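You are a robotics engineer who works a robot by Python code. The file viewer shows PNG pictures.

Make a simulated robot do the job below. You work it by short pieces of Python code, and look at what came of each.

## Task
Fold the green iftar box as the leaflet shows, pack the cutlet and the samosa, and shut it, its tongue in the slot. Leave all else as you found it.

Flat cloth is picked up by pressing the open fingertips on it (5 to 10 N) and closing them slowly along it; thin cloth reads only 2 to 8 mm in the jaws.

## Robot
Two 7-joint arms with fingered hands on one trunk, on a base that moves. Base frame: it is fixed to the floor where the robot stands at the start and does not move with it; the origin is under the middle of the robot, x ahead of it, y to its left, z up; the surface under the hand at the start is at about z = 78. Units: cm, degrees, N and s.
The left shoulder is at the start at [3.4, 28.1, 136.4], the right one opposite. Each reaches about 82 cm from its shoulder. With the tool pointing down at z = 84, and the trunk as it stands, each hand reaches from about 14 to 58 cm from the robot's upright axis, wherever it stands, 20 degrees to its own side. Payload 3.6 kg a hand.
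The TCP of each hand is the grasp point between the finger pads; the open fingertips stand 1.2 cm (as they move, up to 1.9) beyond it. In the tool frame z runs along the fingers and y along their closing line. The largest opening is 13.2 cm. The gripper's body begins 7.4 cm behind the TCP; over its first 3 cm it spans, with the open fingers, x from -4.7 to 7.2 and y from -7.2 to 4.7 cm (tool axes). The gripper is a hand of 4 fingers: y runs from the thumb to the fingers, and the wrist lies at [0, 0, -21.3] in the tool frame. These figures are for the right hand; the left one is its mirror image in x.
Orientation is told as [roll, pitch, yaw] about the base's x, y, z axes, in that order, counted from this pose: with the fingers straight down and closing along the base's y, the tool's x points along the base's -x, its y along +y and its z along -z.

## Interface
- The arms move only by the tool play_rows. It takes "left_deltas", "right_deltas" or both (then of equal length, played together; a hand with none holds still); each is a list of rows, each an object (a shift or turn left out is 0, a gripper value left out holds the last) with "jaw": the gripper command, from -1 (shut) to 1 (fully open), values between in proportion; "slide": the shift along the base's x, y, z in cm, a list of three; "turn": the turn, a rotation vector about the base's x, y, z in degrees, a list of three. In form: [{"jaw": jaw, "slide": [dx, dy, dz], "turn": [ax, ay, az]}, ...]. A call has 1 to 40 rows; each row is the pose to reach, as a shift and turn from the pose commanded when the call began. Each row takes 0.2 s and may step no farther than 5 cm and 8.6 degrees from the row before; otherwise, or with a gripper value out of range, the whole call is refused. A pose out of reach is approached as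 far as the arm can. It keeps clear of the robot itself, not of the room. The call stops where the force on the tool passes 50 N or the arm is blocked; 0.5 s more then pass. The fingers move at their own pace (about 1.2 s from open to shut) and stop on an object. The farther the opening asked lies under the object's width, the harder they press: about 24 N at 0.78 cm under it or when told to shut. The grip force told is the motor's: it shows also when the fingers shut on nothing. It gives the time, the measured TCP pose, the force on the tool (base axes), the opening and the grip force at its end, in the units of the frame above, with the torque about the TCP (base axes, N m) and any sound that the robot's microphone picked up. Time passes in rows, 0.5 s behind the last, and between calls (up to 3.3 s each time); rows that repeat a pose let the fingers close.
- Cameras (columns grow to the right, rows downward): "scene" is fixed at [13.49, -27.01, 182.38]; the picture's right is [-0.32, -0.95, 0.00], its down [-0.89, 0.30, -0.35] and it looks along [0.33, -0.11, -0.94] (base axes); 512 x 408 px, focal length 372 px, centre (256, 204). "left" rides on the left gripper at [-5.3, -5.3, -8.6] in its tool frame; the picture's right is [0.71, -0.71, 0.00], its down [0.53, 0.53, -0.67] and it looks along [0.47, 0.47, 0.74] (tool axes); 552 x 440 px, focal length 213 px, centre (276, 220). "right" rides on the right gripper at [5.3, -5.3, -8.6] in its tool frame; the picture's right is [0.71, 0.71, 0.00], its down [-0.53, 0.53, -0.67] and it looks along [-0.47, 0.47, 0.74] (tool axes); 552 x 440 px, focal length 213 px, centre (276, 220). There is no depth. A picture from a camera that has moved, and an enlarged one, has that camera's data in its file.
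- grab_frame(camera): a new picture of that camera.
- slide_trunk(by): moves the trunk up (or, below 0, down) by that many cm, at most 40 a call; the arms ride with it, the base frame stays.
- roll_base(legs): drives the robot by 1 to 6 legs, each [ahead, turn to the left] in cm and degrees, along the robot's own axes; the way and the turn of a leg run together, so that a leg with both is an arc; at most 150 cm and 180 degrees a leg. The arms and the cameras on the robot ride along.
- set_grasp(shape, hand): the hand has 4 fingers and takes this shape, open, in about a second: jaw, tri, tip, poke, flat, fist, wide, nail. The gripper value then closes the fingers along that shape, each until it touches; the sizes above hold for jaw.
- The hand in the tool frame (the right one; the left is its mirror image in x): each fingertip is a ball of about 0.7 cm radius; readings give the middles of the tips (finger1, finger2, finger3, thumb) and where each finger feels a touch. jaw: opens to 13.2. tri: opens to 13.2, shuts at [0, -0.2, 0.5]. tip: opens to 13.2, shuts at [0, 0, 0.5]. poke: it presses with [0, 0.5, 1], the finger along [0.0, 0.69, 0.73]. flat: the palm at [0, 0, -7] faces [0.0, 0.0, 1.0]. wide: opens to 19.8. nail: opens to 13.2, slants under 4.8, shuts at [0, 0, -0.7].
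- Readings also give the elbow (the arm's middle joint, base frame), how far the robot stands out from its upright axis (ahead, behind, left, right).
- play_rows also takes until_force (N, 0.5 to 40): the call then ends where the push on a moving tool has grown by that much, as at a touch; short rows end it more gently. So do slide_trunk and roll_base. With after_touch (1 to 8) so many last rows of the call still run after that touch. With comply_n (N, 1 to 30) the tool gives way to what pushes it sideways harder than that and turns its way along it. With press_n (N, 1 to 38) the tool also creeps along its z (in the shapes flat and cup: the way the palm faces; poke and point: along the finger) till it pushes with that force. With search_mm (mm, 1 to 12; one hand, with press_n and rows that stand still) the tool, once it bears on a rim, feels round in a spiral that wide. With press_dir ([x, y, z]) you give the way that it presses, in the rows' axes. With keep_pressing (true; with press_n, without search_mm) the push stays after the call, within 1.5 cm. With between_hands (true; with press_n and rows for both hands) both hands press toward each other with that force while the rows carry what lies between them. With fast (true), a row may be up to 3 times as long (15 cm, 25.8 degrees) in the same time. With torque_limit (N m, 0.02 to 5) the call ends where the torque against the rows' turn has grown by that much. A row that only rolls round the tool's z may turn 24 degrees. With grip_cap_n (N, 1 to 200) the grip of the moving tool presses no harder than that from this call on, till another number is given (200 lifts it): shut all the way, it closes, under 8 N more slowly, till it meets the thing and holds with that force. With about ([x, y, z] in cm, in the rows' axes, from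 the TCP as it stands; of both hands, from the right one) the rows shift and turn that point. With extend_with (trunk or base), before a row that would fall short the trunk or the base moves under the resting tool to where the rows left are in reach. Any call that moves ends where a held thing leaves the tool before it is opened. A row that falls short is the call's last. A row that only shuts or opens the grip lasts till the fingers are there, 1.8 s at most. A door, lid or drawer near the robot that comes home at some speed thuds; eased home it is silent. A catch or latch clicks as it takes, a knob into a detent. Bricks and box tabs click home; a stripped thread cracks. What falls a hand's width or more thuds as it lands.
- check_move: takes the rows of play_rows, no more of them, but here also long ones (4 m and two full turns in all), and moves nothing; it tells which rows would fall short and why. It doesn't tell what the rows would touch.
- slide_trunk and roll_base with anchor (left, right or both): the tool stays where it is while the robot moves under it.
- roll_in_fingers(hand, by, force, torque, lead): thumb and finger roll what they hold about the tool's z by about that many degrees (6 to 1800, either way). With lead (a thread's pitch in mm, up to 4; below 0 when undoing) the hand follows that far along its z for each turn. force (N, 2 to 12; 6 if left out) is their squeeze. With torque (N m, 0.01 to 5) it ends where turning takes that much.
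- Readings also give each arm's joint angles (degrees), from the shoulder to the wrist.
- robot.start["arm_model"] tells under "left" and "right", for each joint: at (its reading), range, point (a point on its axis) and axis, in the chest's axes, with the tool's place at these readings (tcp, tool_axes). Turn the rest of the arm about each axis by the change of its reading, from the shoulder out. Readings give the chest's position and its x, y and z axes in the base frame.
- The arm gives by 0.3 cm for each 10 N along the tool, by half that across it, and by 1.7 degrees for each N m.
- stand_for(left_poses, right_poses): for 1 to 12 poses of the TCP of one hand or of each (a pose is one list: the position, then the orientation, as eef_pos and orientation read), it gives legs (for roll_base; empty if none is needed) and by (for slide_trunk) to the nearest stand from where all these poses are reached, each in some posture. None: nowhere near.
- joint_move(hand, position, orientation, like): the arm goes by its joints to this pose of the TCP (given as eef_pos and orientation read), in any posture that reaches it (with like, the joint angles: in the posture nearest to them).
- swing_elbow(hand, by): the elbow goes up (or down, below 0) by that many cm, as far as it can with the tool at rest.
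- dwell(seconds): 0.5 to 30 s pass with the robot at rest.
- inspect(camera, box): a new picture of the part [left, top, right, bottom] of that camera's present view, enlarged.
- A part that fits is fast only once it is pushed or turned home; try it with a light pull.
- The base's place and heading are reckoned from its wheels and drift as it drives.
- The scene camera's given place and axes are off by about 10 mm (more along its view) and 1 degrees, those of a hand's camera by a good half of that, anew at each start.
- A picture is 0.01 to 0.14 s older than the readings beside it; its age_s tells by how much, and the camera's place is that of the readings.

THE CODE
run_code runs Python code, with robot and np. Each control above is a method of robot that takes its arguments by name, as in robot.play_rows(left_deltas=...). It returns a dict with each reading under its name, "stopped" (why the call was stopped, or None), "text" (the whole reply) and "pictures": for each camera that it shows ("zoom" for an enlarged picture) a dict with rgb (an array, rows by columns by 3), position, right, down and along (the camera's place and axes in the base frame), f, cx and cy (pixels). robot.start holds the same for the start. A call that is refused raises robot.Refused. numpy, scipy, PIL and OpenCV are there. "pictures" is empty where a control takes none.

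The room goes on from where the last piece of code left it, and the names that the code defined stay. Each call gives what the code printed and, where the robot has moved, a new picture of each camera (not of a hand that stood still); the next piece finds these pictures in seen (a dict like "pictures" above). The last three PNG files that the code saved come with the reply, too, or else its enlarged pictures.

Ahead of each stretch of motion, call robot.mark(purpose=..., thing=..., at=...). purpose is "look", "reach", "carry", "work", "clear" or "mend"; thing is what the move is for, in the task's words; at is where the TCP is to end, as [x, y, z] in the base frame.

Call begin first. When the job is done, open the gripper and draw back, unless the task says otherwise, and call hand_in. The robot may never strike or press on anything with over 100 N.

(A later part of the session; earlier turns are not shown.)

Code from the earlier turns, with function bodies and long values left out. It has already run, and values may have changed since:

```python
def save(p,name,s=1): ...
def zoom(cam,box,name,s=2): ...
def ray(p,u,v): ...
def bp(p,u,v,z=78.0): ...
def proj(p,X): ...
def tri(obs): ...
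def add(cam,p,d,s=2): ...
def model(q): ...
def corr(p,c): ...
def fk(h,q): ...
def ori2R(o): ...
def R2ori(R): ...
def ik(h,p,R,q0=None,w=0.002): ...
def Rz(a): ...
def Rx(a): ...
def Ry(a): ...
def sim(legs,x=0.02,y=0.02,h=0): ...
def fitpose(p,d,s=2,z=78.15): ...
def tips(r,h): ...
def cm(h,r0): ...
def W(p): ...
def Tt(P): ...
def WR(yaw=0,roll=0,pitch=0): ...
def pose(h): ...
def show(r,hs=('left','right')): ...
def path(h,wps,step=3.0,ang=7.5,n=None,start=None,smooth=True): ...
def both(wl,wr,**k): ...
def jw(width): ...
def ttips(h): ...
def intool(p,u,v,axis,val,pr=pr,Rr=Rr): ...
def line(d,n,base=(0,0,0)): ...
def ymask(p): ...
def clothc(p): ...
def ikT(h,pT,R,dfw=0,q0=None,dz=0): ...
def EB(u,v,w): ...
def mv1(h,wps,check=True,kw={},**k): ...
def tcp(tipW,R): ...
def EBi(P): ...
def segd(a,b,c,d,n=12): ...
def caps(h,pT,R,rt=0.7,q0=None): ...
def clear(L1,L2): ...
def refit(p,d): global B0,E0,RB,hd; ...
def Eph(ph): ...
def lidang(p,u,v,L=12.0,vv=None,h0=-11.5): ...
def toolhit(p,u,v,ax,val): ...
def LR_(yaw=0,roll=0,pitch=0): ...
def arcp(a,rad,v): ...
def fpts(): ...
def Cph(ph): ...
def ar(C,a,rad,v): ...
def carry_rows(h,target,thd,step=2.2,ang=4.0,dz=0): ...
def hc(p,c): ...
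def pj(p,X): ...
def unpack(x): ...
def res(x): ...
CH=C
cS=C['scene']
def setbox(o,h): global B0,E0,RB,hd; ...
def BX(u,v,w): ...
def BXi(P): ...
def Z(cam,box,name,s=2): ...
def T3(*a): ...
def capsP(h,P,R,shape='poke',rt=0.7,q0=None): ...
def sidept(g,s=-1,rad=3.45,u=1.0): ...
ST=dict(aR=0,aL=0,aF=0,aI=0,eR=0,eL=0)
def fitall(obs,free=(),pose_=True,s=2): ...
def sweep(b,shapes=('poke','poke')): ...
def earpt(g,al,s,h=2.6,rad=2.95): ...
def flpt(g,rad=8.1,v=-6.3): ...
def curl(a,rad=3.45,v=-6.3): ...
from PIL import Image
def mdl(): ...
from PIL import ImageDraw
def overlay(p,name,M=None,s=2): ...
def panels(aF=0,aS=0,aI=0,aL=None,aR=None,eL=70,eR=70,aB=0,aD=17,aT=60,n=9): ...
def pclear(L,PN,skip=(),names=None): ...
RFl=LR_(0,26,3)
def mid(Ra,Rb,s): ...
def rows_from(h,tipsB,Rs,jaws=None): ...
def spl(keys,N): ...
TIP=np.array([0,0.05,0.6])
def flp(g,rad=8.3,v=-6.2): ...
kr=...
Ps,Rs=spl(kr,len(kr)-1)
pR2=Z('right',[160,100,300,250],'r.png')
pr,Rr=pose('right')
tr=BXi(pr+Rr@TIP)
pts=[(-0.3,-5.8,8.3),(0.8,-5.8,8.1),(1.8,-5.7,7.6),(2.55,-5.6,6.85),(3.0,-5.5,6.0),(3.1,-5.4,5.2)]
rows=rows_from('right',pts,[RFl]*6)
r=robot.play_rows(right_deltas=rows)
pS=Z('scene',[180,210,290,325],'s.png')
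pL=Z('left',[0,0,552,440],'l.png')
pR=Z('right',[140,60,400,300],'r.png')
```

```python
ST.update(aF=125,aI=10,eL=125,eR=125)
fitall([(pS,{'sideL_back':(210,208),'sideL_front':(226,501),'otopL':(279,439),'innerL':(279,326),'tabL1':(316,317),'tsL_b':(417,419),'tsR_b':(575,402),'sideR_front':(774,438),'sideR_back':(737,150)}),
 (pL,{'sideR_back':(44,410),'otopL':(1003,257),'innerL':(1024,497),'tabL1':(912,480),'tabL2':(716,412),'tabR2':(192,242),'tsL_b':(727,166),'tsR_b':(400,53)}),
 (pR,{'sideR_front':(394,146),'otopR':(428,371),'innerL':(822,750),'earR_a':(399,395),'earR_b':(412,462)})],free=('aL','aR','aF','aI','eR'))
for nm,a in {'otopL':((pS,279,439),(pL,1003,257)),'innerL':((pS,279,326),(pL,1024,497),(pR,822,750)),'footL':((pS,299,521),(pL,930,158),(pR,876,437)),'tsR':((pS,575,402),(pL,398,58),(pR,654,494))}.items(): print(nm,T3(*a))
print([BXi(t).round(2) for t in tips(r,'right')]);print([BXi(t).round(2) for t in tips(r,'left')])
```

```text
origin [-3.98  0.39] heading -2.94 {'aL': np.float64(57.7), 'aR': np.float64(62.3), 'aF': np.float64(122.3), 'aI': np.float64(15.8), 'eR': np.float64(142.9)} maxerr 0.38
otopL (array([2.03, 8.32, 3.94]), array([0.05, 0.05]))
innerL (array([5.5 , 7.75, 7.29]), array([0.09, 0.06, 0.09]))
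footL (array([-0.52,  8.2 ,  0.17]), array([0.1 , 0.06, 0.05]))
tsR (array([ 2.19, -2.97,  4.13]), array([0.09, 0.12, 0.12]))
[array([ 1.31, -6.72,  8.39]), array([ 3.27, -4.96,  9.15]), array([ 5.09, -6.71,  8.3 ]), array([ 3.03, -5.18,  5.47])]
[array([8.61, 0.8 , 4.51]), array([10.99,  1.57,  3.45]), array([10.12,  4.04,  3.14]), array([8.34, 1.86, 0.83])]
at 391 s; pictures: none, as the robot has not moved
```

```python
def innerpt(aF,phi,d,off=0.85,v=-6.0):
    dr=lambda a:np.array([-np.cos(np.radians(a)),np.sin(np.radians(a))])
    p=np.array([-0.38,0.1])+4.53*dr(aF)+0.6*dr(aF+phi/2)+d*dr(aF+phi)+off*dr(aF+phi-90)
    return (p[0],v,p[1])
print(np.round(innerpt(122,16,4.2,0),2),np.round(innerpt(122,16,1.2),2))
pr,Rr=pose('right');tr=BXi(pr+Rr@TIP);print(tr)
st=[(119,16,2.2),(116,16,3.2),(115,22,3.4),(115,38,3.4),(113,56,3.4),(109,74,3.35),(104,91,3.3)]
pts=[innerpt(*s,v=v) for s,v in zip(st,(-5.6,-6,-6.1,-6.1,-6.1,-6.1,-6.1))];print(np.round(pts,2))
R2=LR_(0,29,-3)
Rs=[mid(Rr,R2,s) for s in(0.4,0.8,1,1,1,1,1)]
rows=rows_from('right',pts,Rs)
print(robot.check_move(right_deltas=rows)['text'][:60],sweep(dict(right_deltas=rows)))
Ll=capsP('left',*pose('left'))[0]
for s,t,R in zip(st,pts,Rs):
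    PN=panels(aF=s[0],aS=s[1]/2,aI=s[1]/2,eL=s[0]+18,eR=s[0]+18)
    print(s,pclear(capsP('right',tcp(BX(*t),R),R)[0],PN,skip=('f30',)),pclear(Ll,PN,names=('inner',))[0])
```

```text
[ 5.53 -6.    7.21] [ 2.73 -6.    5.84]
[ 3.04 -5.21  5.4 ]
[[ 3.13 -5.6   6.7 ]
 [ 3.45 -6.    7.62]
 [ 3.79 -6.1   7.63]
 [ 4.59 -6.1   6.94]
 [ 5.03 -6.1   6.13]
 [ 4.98 -6.1   5.39]
 [ 4.64 -6.1   4.77]]
every row is in reach
right fingertips at the last pose, as  (np.float64(2.37), 'cam', 'f11')
(119, 16, 2.2) [(np.float64(0.65), 'f31', 'inner'), (np.float64(0.92), 'f20', 'inner')] (np.float64(1.28), 'f21', 'inner')
(116, 16, 3.2) [(np.float64(0.64), 'f31', 'inner'), (np.float64(1.6), 'f20', 'inner')] (np.float64(1.73), 'f21', 'inner')
(115, 22, 3.4) [(np.float64(0.69), 'f31', 'inner'), (np.float64(1.89), 'f20', 'inner')] (np.float64(1.46), 'f21', 'inner')
(115, 38, 3.4) [(np.float64(0.82), 'f31', 'inner'), (np.float64(2.27), 'f20', 'inner')] (np.float64(0.7), 'f21', 'inner')
(113, 56, 3.4) [(np.float64(0.87), 'f31', 'inner'), (np.float64(2.65), 'f20', 'inner')] (np.float64(0.54), 'f21', 'inner')
(109, 74, 3.35) [(np.float64(0.87), 'f31', 'inner'), (np.float64(2.27), 'f31', 'earR')] (np.float64(0.8), 'f31', 'inner')
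(104, 91, 3.3) [(np.float64(0.81), 'f31', 'inner'), (np.float64(1.73), 'f00', 'inner')] (np.float64(1.38), 'f31', 'inner')
at 391 s; pictures: scene
```

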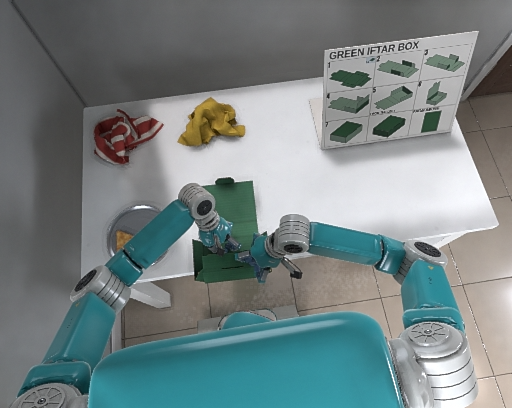

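```python
pts=[innerpt(*s,off=0.65,v=v) for s,v in zip(st,(-5.6,-6,-6.1,-6.1,-6.1,-6.1,-6.1))]
rows=rows_from('right',pts,Rs)
robot.mark(purpose='work',thing='inner front wall of the box',at=[float(x) for x in tcp(BX(*pts[-1]),R2)])
r=robot.play_rows(right_deltas=rows);show(r);print([BXi(t).round(2) for t in tips(r,'left')][3],[BXi(t).round(2) for t in tips(r,'right')][3])
pS=Z('scene',[180,210,290,325],'s.png');pL=Z('left',[0,0,552,440],'l.png');pR=Z('right',[140,60,400,300],'r.png')
```

```text
t 393.2 stopped: None
  left T [4.56 1.88 1.4 ] ori [-13.0, -20.4, -128.6] F [2.22 1.22 9.9 ] w 0.03 g 0.1 q [ 43.  11. -49.  75.  63. -97.  25.]
  right T [ 0.07 -6.38  5.07] ori [28.9, -3.2, -13.0] F [-1.68  0.3   4.8 ] w 0.0 g 0.1 q [ 29.  34. -55. 119.  48. -72. -17.]
  > left_touch: [[-5.53, -0.61, -3.08], -, -, [0.32, -0.02, 1.26]]
  > right_touch: [-, -, -, [-0.42, 0.44, 0.92]]
  > right joints allow a turn about the tool's z of: [180.0, -300.0]
[8.28 1.78 0.84] [ 4.47 -6.03  5.05]
at 393 s; pictures: scene, right, s.png, l.png, r.png
```

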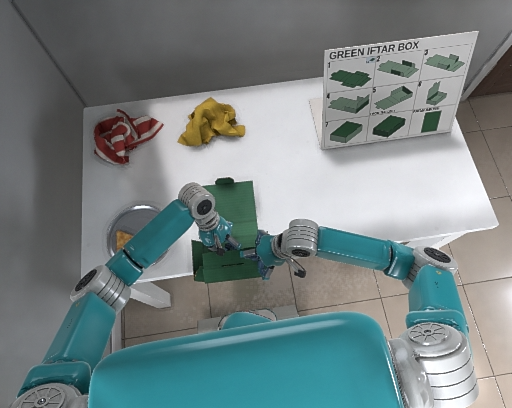

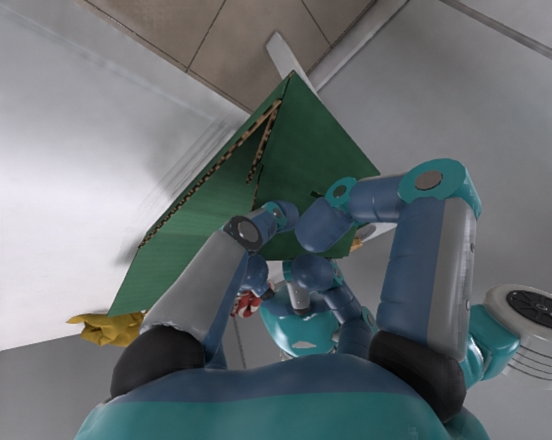

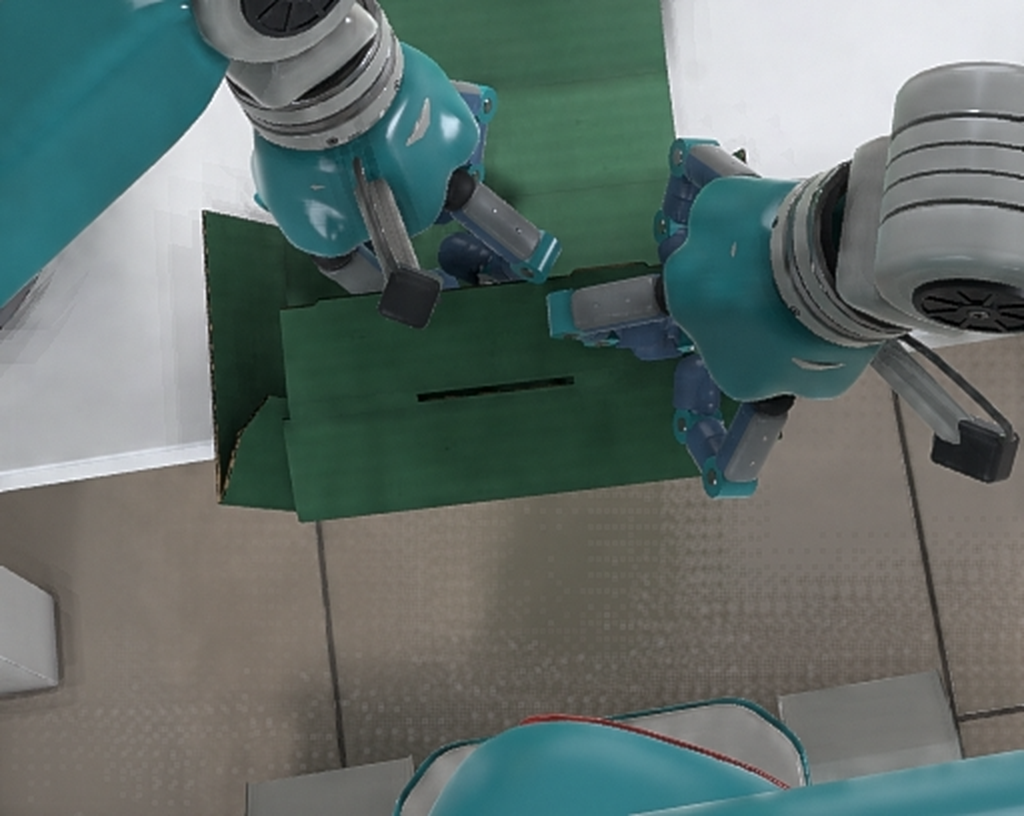

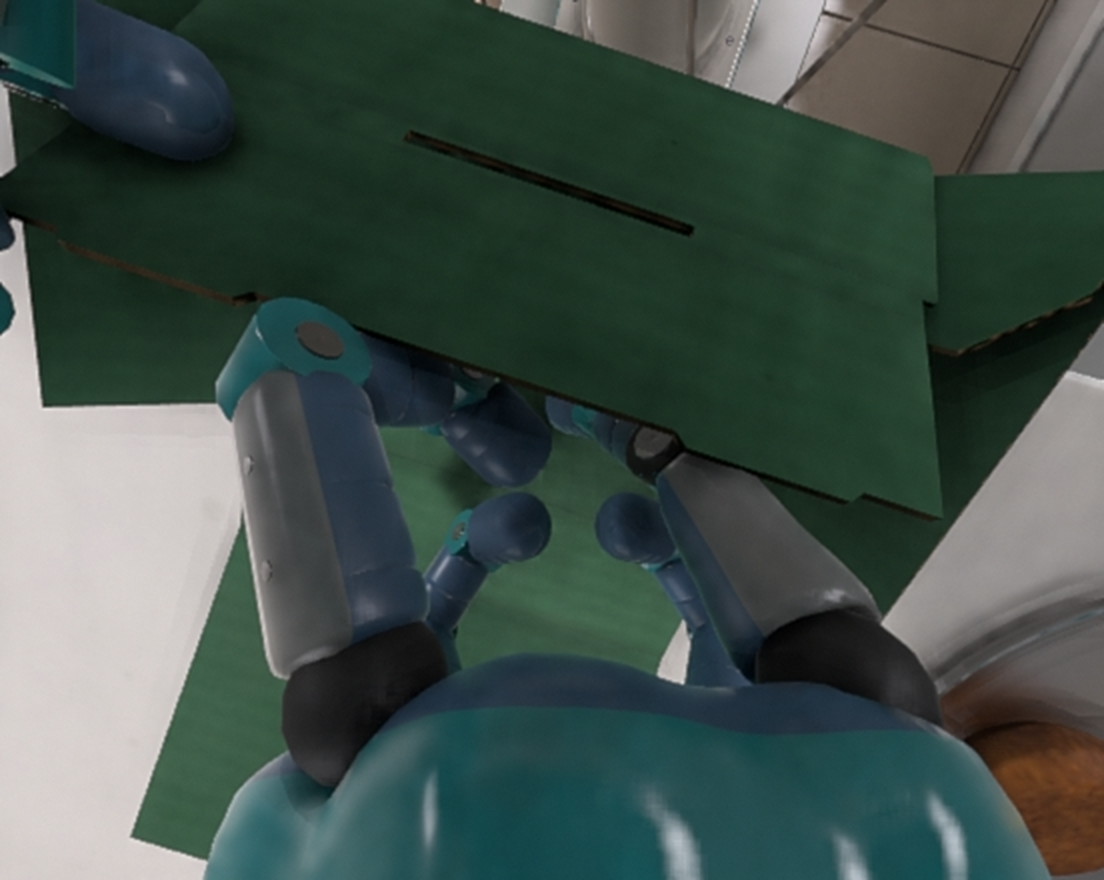

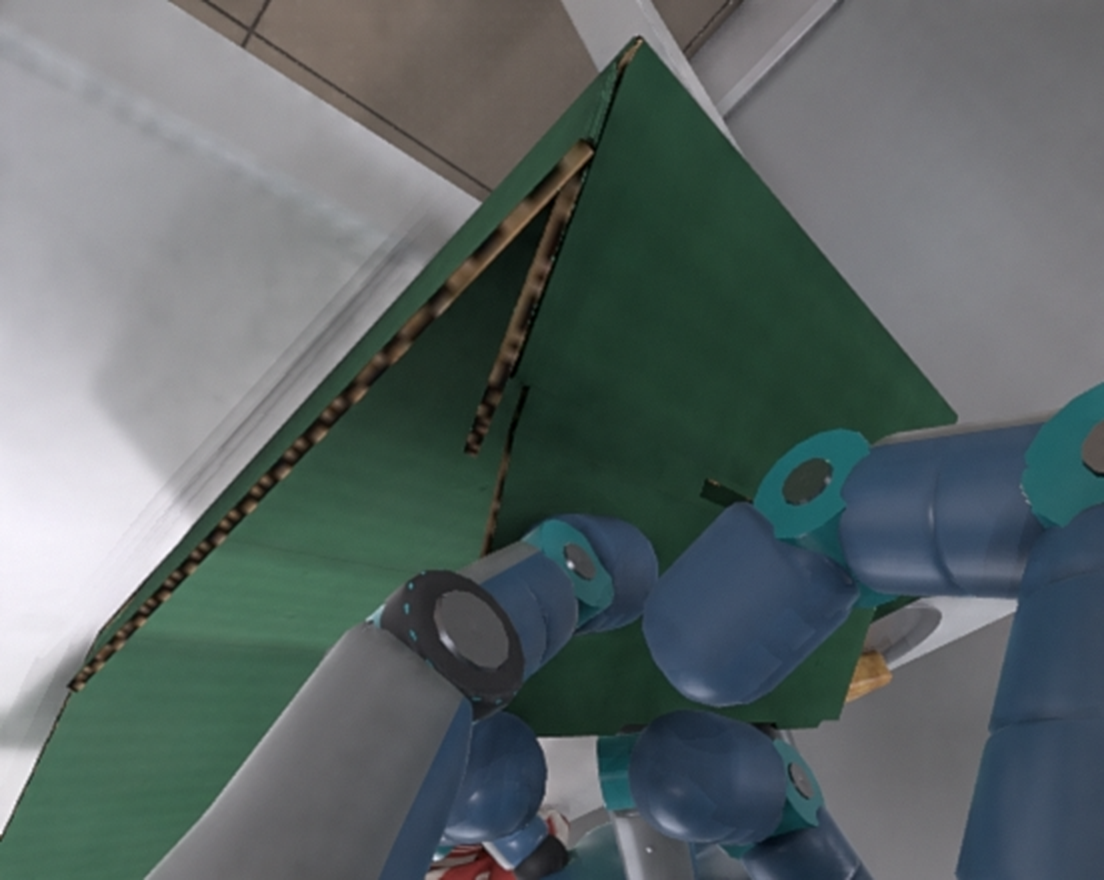

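```python
fitall([(pS,{'sideL_back':(202,210),'sideL_front':(219,503),'otopL':(284,420),'innerL':(281,310),'tabL1':(320,299),'tsL_b':(418,398),'tsR_b':(573,380),'sideR_back':(743,149)}),
 (pL,{'sideR_back':(43,406),'otopL':(938,303),'innerL':(942,518),'tabL1':(848,501),'tabR2':(237,303),'tsL_b':(692,230),'tsR_b':(407,136),'earL_b':(955,353)}),
 (pR,{'sideR_front':(590,145),'otopR':(512,376),'innerL':(838,718),'sideR_back':(72,690),'earR_b':(470,452)})],free=('aL','aR','aF','aI','eR','eL'))
for nm,a in {'otopL':((pS,284,420),(pL,938,303)),'innerL':((pS,281,310),(pL,942,518),(pR,838,718)),'footL':((pS,299,521),(pL,930,158),(pR,957,417)),'tsR':((pS,573,380),(pL,407,136),(pR,705,487))}.items(): print(nm,T3(*a))
zoom('scene',[322,28,482,152],'leaf.png',2)
```

```text
origin [-4.05  0.44] heading -2.83 {'aL': np.float64(53.8), 'aR': np.float64(59.0), 'aF': np.float64(139.7), 'aI': np.float64(-7.5), 'eR': np.float64(155.2), 'eL': np.float64(158.2)} maxerr 0.28
otopL (array([3.02, 8.18, 3.26]), array([0.03, 0.03]))
innerL (array([6.37, 7.72, 6.56]), array([0.12, 0.12, 0.19]))
footL (array([-0.46,  8.22,  0.13]), array([0.12, 0.04, 0.14]))
tsR (array([ 3.22, -2.95,  3.28]), array([0.11, 0.14, 0.23]))
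at 393 s; pictures: leaf.png
```

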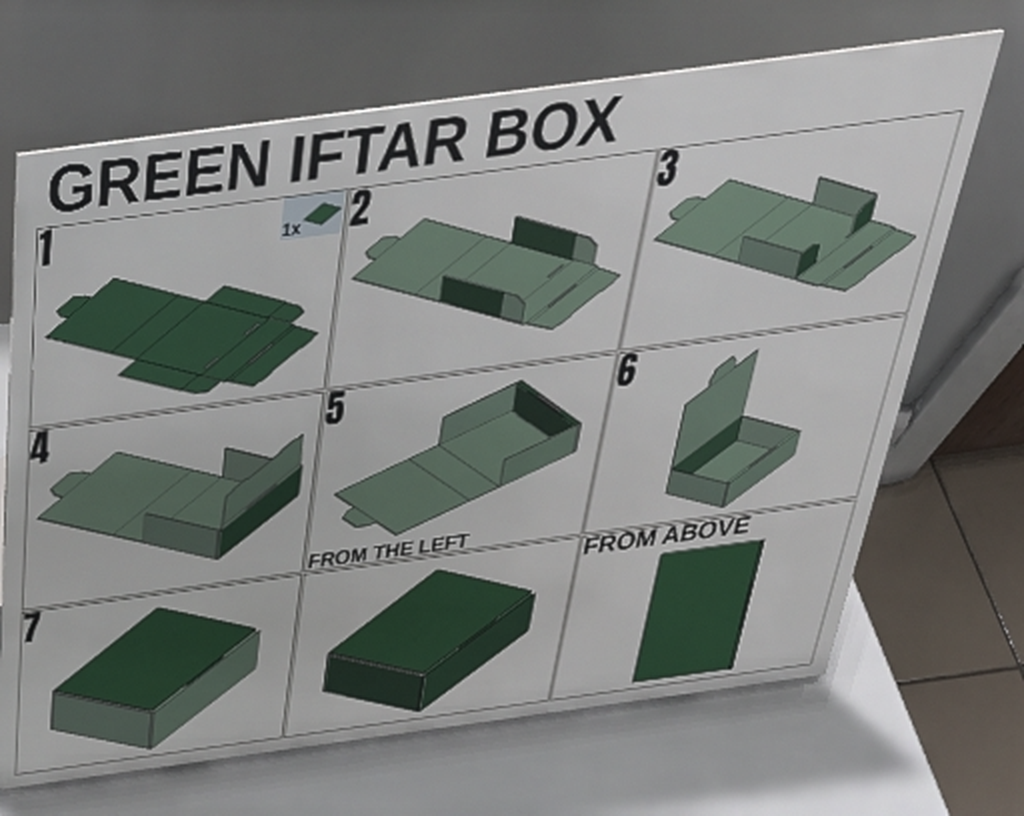

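```python
pr,Rr=pose('right');tr=BXi(pr+Rr@TIP);print(tr)
st=[(132,-5,1.8),(123,-5,2.4),(113,-5,3.0),(102,-5,3.5),(93,-5,3.8),(88,-5,3.9)]
pts=[innerpt(*s,off=0.7,v=v) for s,v in zip(st,(-5.9,-5.7,-5.5,-5.4,-5.3,-5.3))];print(np.round(pts,2))
R3=LR_(0,18,-3);Rs=[mid(Rr,R3,s) for s in(0.1,0.3,0.55,0.8,0.95,1)]
rows=rows_from('right',pts,Rs)
print(robot.check_move(right_deltas=rows)['text'][:20],sweep(dict(right_deltas=rows)))
for s,t,R in zip(st,pts,Rs):
    PN=panels(aF=s[0],aS=s[1]/2,aI=s[1]/2,eL=s[0]+(s[0]-90)*0.4,eR=s[0]+(s[0]-90)*0.4)
    print(s,pclear(capsP('right',tcp(BX(*t),R),R)[0],PN,skip=('f30',)))
for ph in (20,40,60,80,100,120):
    t=innerpt(86,ph,4.4 if ph<70 else 3.8,0.7,-5.3)
    print(ph,np.round(t,1),[clear(Ll,capsP('right',tcp(BX(*t),R),R)[0]) for R in (R3,R2)])
```

```text
[ 4.48 -6.27  4.57]
[[ 3.56 -5.9   5.79]
 [ 2.9  -5.7   6.86]
 [ 1.86 -5.5   7.9 ]
 [ 0.39 -5.4   8.68]
 [-0.97 -5.3   9.  ]
 [-1.76 -5.3   9.01]]
every row is in reac (np.float64(2.57), 'cam', 'f11')
(132, -5, 1.8) [(np.float64(0.36), 'f20', 'inner'), (np.float64(0.49), 'f31', 'inner')]
(123, -5, 2.4) [(np.float64(0.35), 'f31', 'inner'), (np.float64(0.58), 'f20', 'inner')]
(113, -5, 3.0) [(np.float64(0.23), 'f31', 'inner'), (np.float64(1.03), 'f20', 'inner')]
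(102, -5, 3.5) [(np.float64(0.08), 'f31', 'inner'), (np.float64(1.46), 'f20', 'inner')]
(93, -5, 3.8) [(np.float64(0.02), 'f31', 'inner'), (np.float64(1.7), 'f20', 'inner')]
(88, -5, 3.9) [(np.float64(0.0), 'f31', 'inner'), (np.float64(1.77), 'f20', 'inner')]
20 [-0.1 -5.3  9.6] [(np.float64(4.38), 'cam', 'f11'), (np.float64(5.11), 'cam', 'f10')]
40 [ 1.5 -5.3  9.2] [(np.float64(3.11), 'cam', 'f11'), (np.float64(4.01), 'cam', 'f11')]
60 [ 2.8 -5.3  8.2] [(np.float64(1.92), 'cam', 'f11'), (np.float64(3.07), 'cam', 'f11')]
80 [ 3.2 -5.3  6.7] [(np.float64(1.15), 'cam', 'f11'), (np.float64(2.43), 'cam', 'f11')]
100 [ 3.6 -5.3  5.3] [(np.float64(0.84), 'cam', 'f11'), (np.float64(2.02), 'cam', 'f11')]
120 [ 3.5 -5.3  3.9] [(np.float64(1.3), 'cam', 'f11'), (np.float64(2.19), 'cam', 'f11')]
at 393 s; pictures: scene
```

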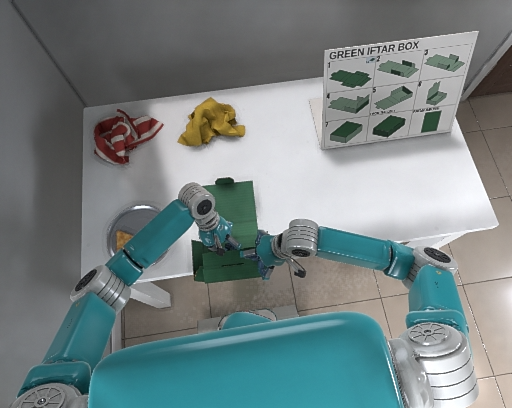

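```python
rows=rows_from('right',pts,[R2]*6)
robot.mark(purpose='mend',thing='inner front wall of the box',at=[float(x) for x in tcp(BX(*pts[-1]),R2)])
r=robot.play_rows(right_deltas=rows);show(r);print([BXi(t).round(2) for t in tips(r,'left')][3],[BXi(t).round(2) for t in tips(r,'right')][3])
pS=Z('scene',[180,210,290,325],'s.png');pL=Z('left',[0,0,552,440],'l.png');pR=Z('right',[140,90,400,300],'r.png')
```

```text
t 394.9 stopped: None
  left T [4.51 1.89 1.35] ori [-13.1, -20.0, -128.5] F [-0.58  1.52 11.9 ] w 0.03 g 0.1 q [ 43.  11. -49.  75.  62. -97.  26.]
  right T [-5.86 -5.28  9.48] ori [29.0, -3.1, -13.5] F [ 0.66 -0.29  0.3 ] w 0.0 g 0.1 q [ 27.  33. -57. 133.  43. -82.  -5.]
  > left_touch: [-, -, -, [0.43, 0.14, 1.25]]
  > right joints allow a turn about the tool's z of: [160.0, -300.0]
[8.39 1.81 0.9 ] [-1.49 -5.54  9.01]
at 395 s; pictures: scene, right, s.png, l.png, r.png
```

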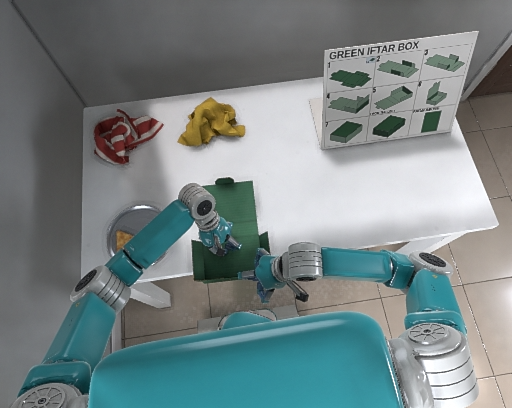

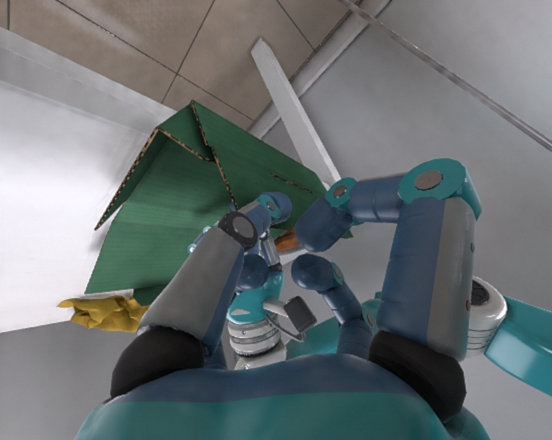

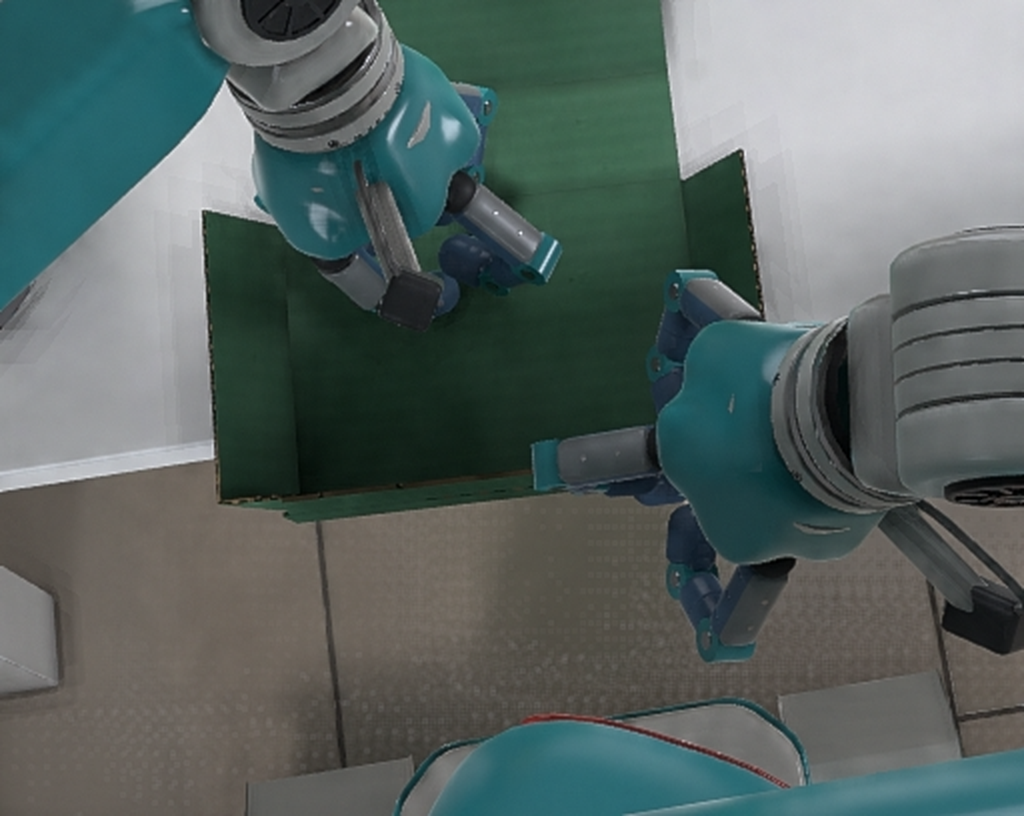

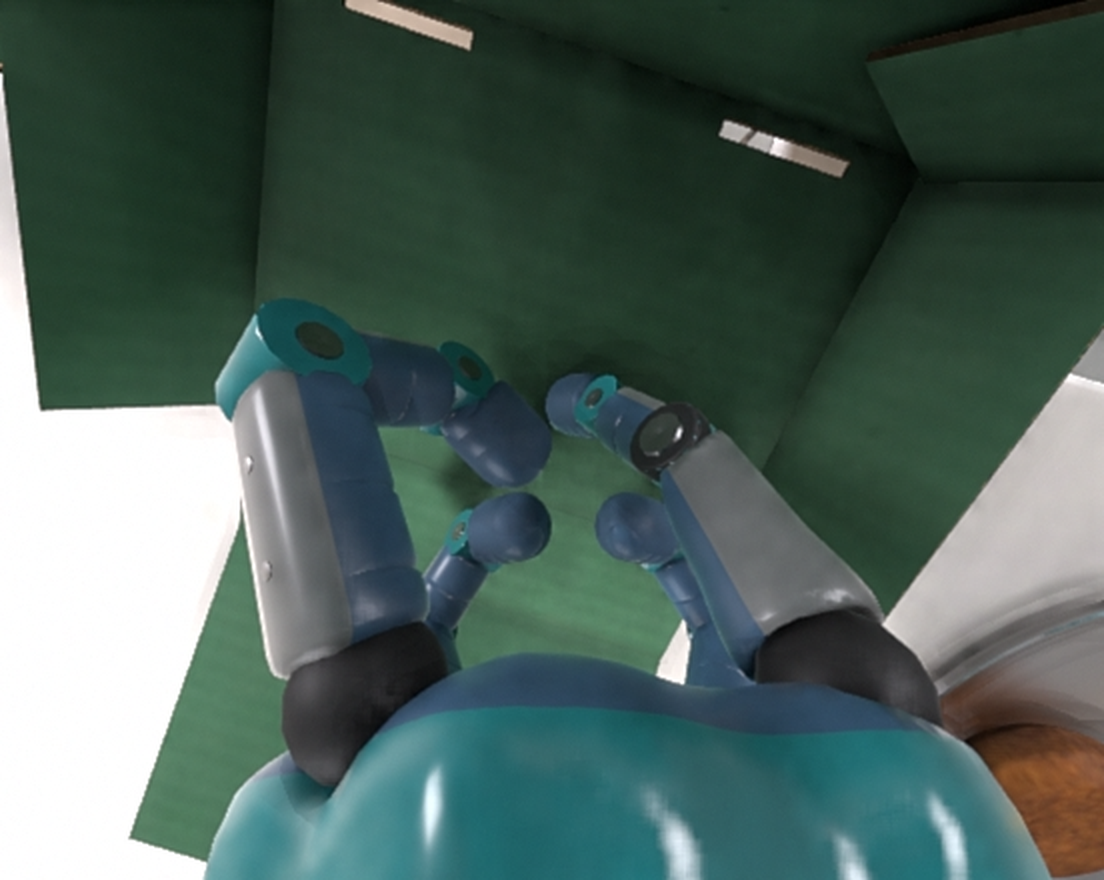

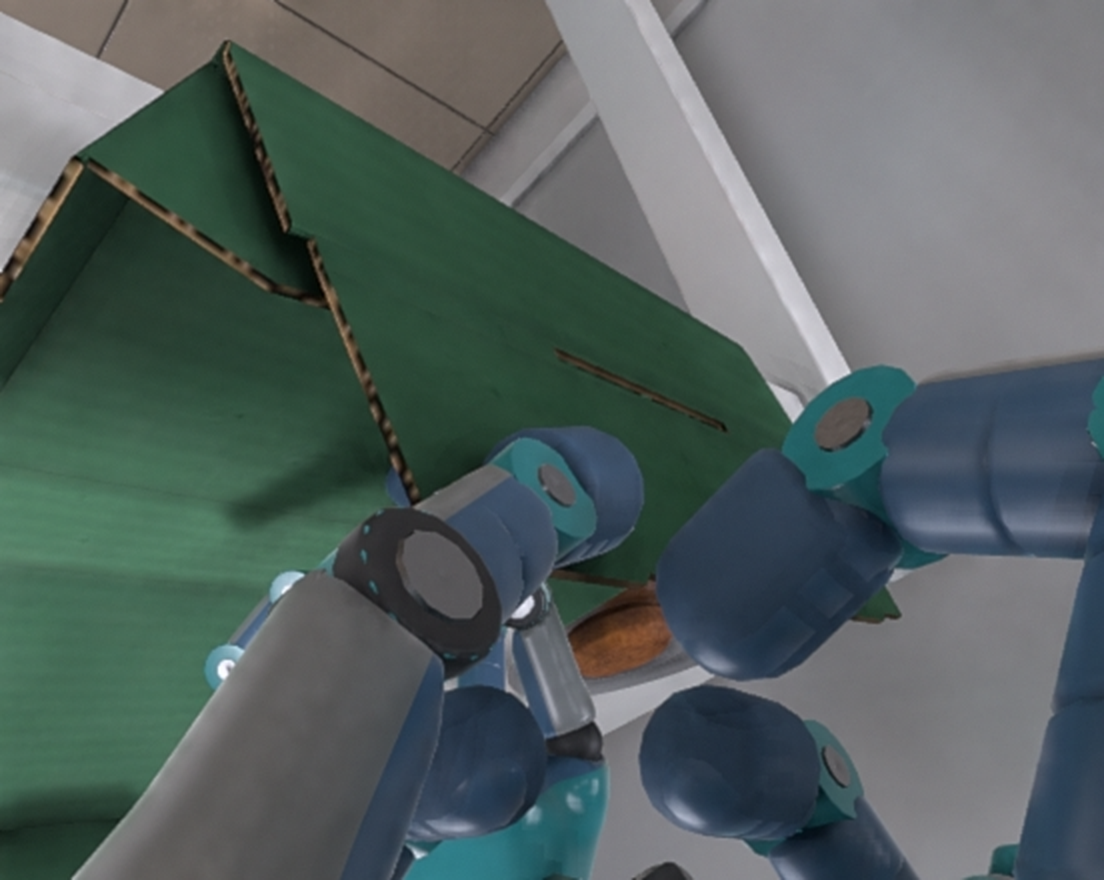

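```python
ST.update(aF=85,aI=0,eL=88,eR=88)
fitall([(pS,{'backR':(682,182),'sideL_back':(202,210),'sideL_front':(218,502),'otopL':(282,515),'innerL':(279,500),'tabL1':(320,494),'tabL2':(397,486),'sideR_back':(741,150)}),
 (pL,{'sideR_back':(41,410),'notchL':(920,179),'slotL_bi':(719,136),'slotL_fi':(725,120),'slotL_bo':(844,178),'slotL_fo':(850,162),'slotR_bi':(471,50),'slotR_fi':(473,33),'earL_c':(867,63)}),
 (pR,{'sideR_front':(80,160),'otopR':(289,230),'stripR':(312,241),'earR_a':(270,288),'tsR_b':(558,351),'tsL_b':(724,427),'tabR2':(645,585)})],free=('aL','aR','aF','aI','eR','eL'))
M=mdl();print({k:BXi(M[k]).round(2) for k in('tabR1','tabR2','innerR','otopR','earR_a','earR_b','earL_a','earL_b')});print(BXi(tips(r,'right')[3]).round(2))
print(T3((pS,397,486),(pR,645,585)))
pR2=Z('right',[230,170,330,250],'r.png');overlay(pR2,'r.png')
```

```text
origin [-4.09  0.36] heading -2.6 {'aL': np.float64(54.1), 'aR': np.float64(58.9), 'aF': np.float64(83.9), 'aI': np.float64(3.7), 'eR': np.float64(87.0), 'eL': np.float64(83.4)} maxerr 0.33
{'tabR1': array([-1.1 , -6.18,  9.73]), 'tabR2': array([-1.1 , -3.52,  9.73]), 'innerR': array([-1.09, -7.68,  9.51]), 'otopR': array([-0.83, -8.29,  4.65]), 'earR_a': array([-0.14, -8.17,  5.02]), 'earR_b': array([-0.22, -6.32,  4.94]), 'earL_a': array([-0.3 ,  8.59,  5.  ]), 'earL_b': array([-0.48,  6.74,  5.07])}
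[-1.47 -5.45  9.01]
(array([0.83, 3.09, 7.12]), array([1.6, 1.6]))
at 395 s; pictures: r.png
```

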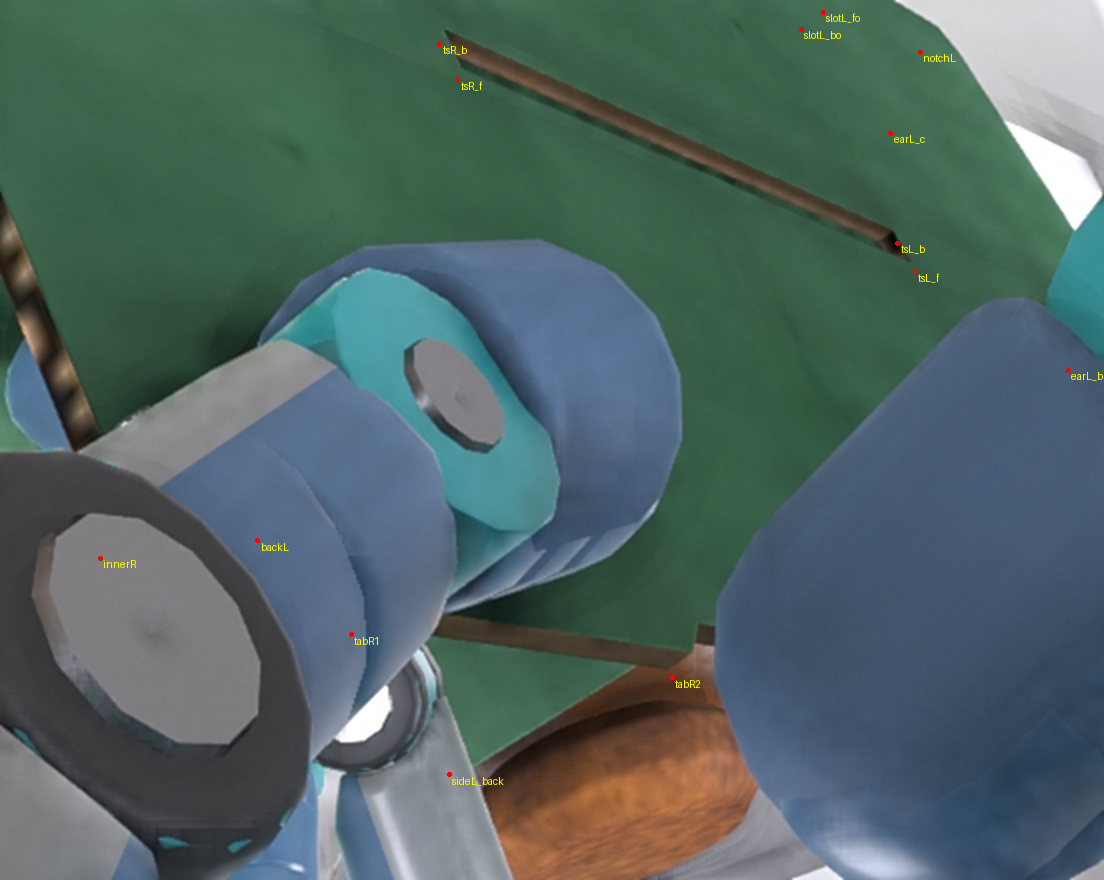

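```python
def dots(p,name,D,rad=None,s=2,col='cyan'):
    im=Image.open(name).convert('RGB');d=ImageDraw.Draw(im)
    for k,X in D.items():
        uv,z=pj(p,X)
        if z<=0: continue
        x,y=uv*s;d.ellipse([x-2,y-2,x+2,y+2],fill=col);d.text((x+3,y),str(k),fill=col)
        if rad: q=rad*p['f']/z*s;d.ellipse([x-q,y-q,x+q,y+q],outline=col)
    im.save(name)
pR2=Z('right',[220,160,350,300],'r.png');dots(pR2,'r.png',dict(enumerate(tips(r,'right'))),0.7)
pL2=Z('left',[210,160,350,300],'l.png');dots(pL2,'l.png',dict(enumerate(tips(r,'left'))),0.7)
print(CH,cS,r['right_fingertips'])
pS2=Z('scene',[230,240,300,310],'s.png');dots(pS2,'s.png',dict(enumerate(tips(r,'right'))),0.7);overlay(pS2,'s.png')
```

```text
{'left': array([-0.46, -0.03, -0.58, -0.64, -0.04,  0.61]), 'right': array([ 0.41, -0.36, -0.13, -0.53, -0.57,  0.26]), 'scene': array([ 0.82, -0.  , -0.9 , -0.01, -0.35, -0.52])} [ 0.82 -0.   -0.9  -0.01 -0.35 -0.52] [[1.9, -0.02, -2.66], [-0.03, 1.93, -2.66], [-1.88, 0.01, -2.76], [-0.01, 0.01, 0.54]]
at 395 s; pictures: r.png, l.png, s.png
```

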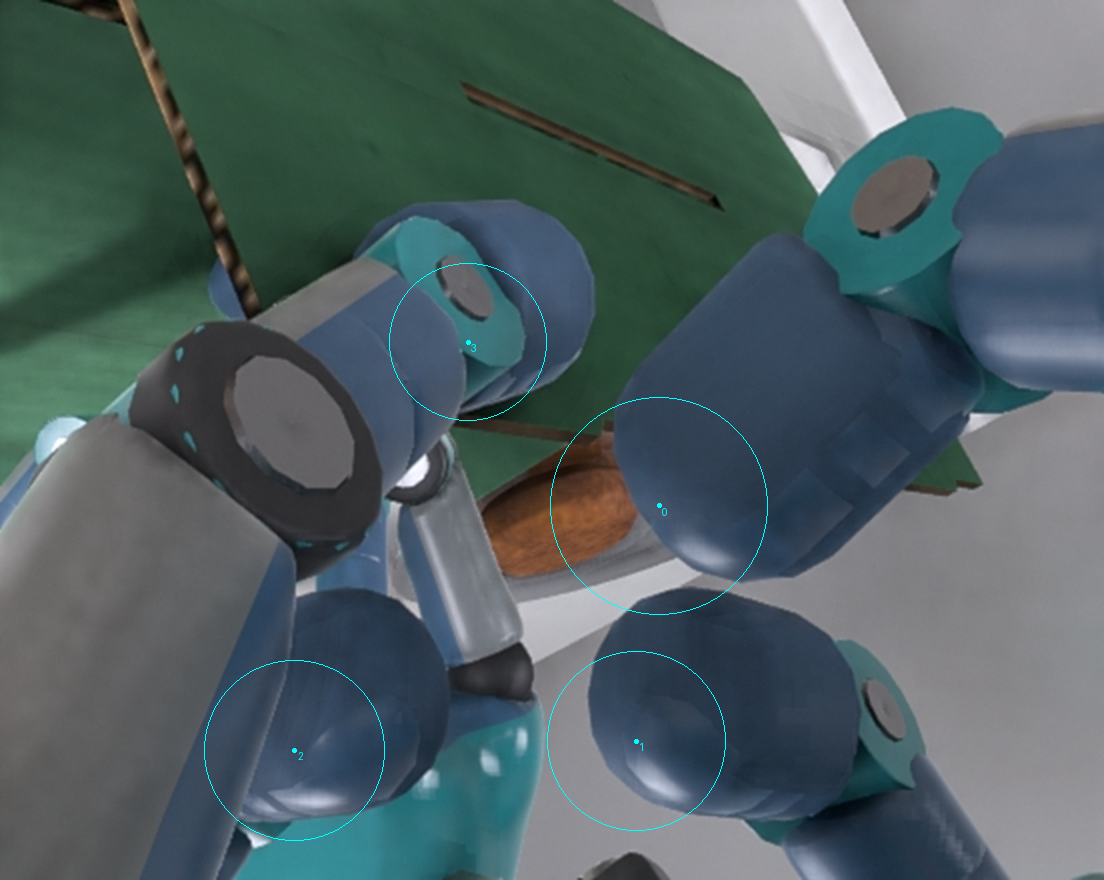

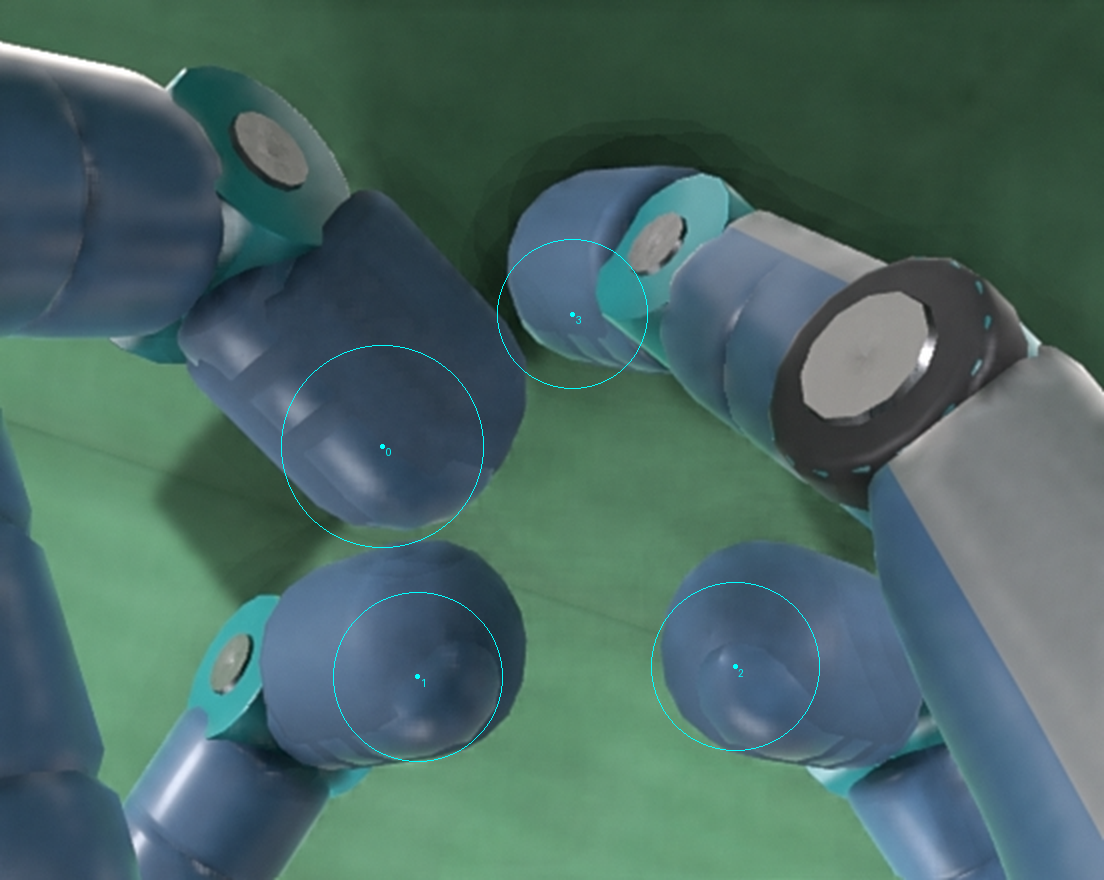

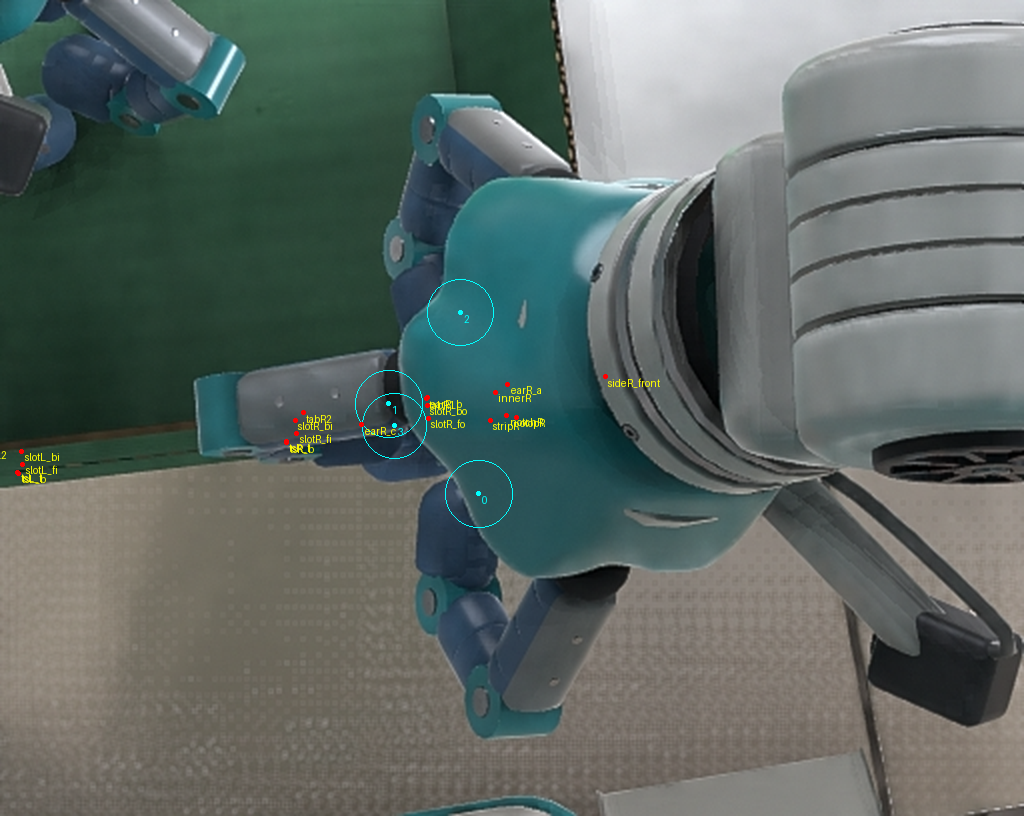

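```python
CH0={k:v.copy() for k,v in CH.items()};cS0=cS.copy()
CH['right']=CH0['right']+[-0.42,0.3,0,0,0,0];CH['left']=CH0['left']+[-0.1,0.12,0,0,0,0]
pS=Z('scene',[180,210,290,325],'s.png');pL=Z('left',[0,0,552,440],'l.png');pR=Z('right',[140,90,400,300],'r.png');pRf=Z('right',[0,0,552,440],'rf.png')
oS=(pS,{'backR':(682,182),'sideL_back':(202,210),'sideL_front':(218,502),'otopL':(282,515),'innerL':(279,500),'tabL1':(320,494),'tabL2':(397,486),'sideR_back':(741,150)})
oL=(pL,{'sideR_back':(41,410),'notchL':(920,179),'slotL_bi':(719,136),'slotL_fi':(725,120),'slotL_bo':(844,178),'slotL_fo':(850,162),'slotR_bi':(471,50),'slotR_fi':(473,33),'earL_c':(867,63)})
oR=(pR,{'sideR_front':(85,162),'otopR':(285,233),'stripR':(308,243),'earR_a':(270,290),'tsR_b':(556,352),'tsL_b':(723,428),'tabR2':(645,587),'innerL':(895,620)})
oRf=(pRf,{'sideR_back':(194,460)})
fitall([oL],free=('aR','eL'));fitall([oS],free=('aL','aF'));fitall([oR,oRf],free=('aR','aF','aI','eR'))
M=mdl();print({k:BXi(M[k]).round(2) for k in('tabR1','tabR2','innerR','otopR','earR_a','earR_b')});print(BXi(tips(r,'right')[3]).round(2))
pR2=Z('right',[220,160,350,300],'r.png');dots(pR2,'r.png',dict(enumerate(tips(r,'right'))),0.7);overlay(pR2,'r.png')
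```

```text
origin [-4.01  0.22] heading -2.66 {'aR': np.float64(58.7), 'eL': np.float64(83.6)} maxerr 0.29
origin [-3.97  0.49] heading -2.58 {'aL': np.float64(54.8), 'aF': np.float64(83.5)} maxerr 0.08
origin [-3.54  0.15] heading -2.7 {'aR': np.float64(59.7), 'aF': np.float64(83.8), 'aI': np.float64(2.9), 'eR': np.float64(88.0)} maxerr 0.21
{'tabR1': array([-1.17, -6.18,  9.73]), 'tabR2': array([-1.17, -3.52,  9.73]), 'innerR': array([-1.16, -7.68,  9.5 ]), 'otopR': array([-0.84, -8.29,  4.65]), 'earR_a': array([-0.09, -8.1 ,  5.02]), 'earR_b': array([-0.14, -6.25,  4.92])}
[-2.02 -5.27  9.01]
at 395 s; pictures: l.png, rf.png, r.png
```

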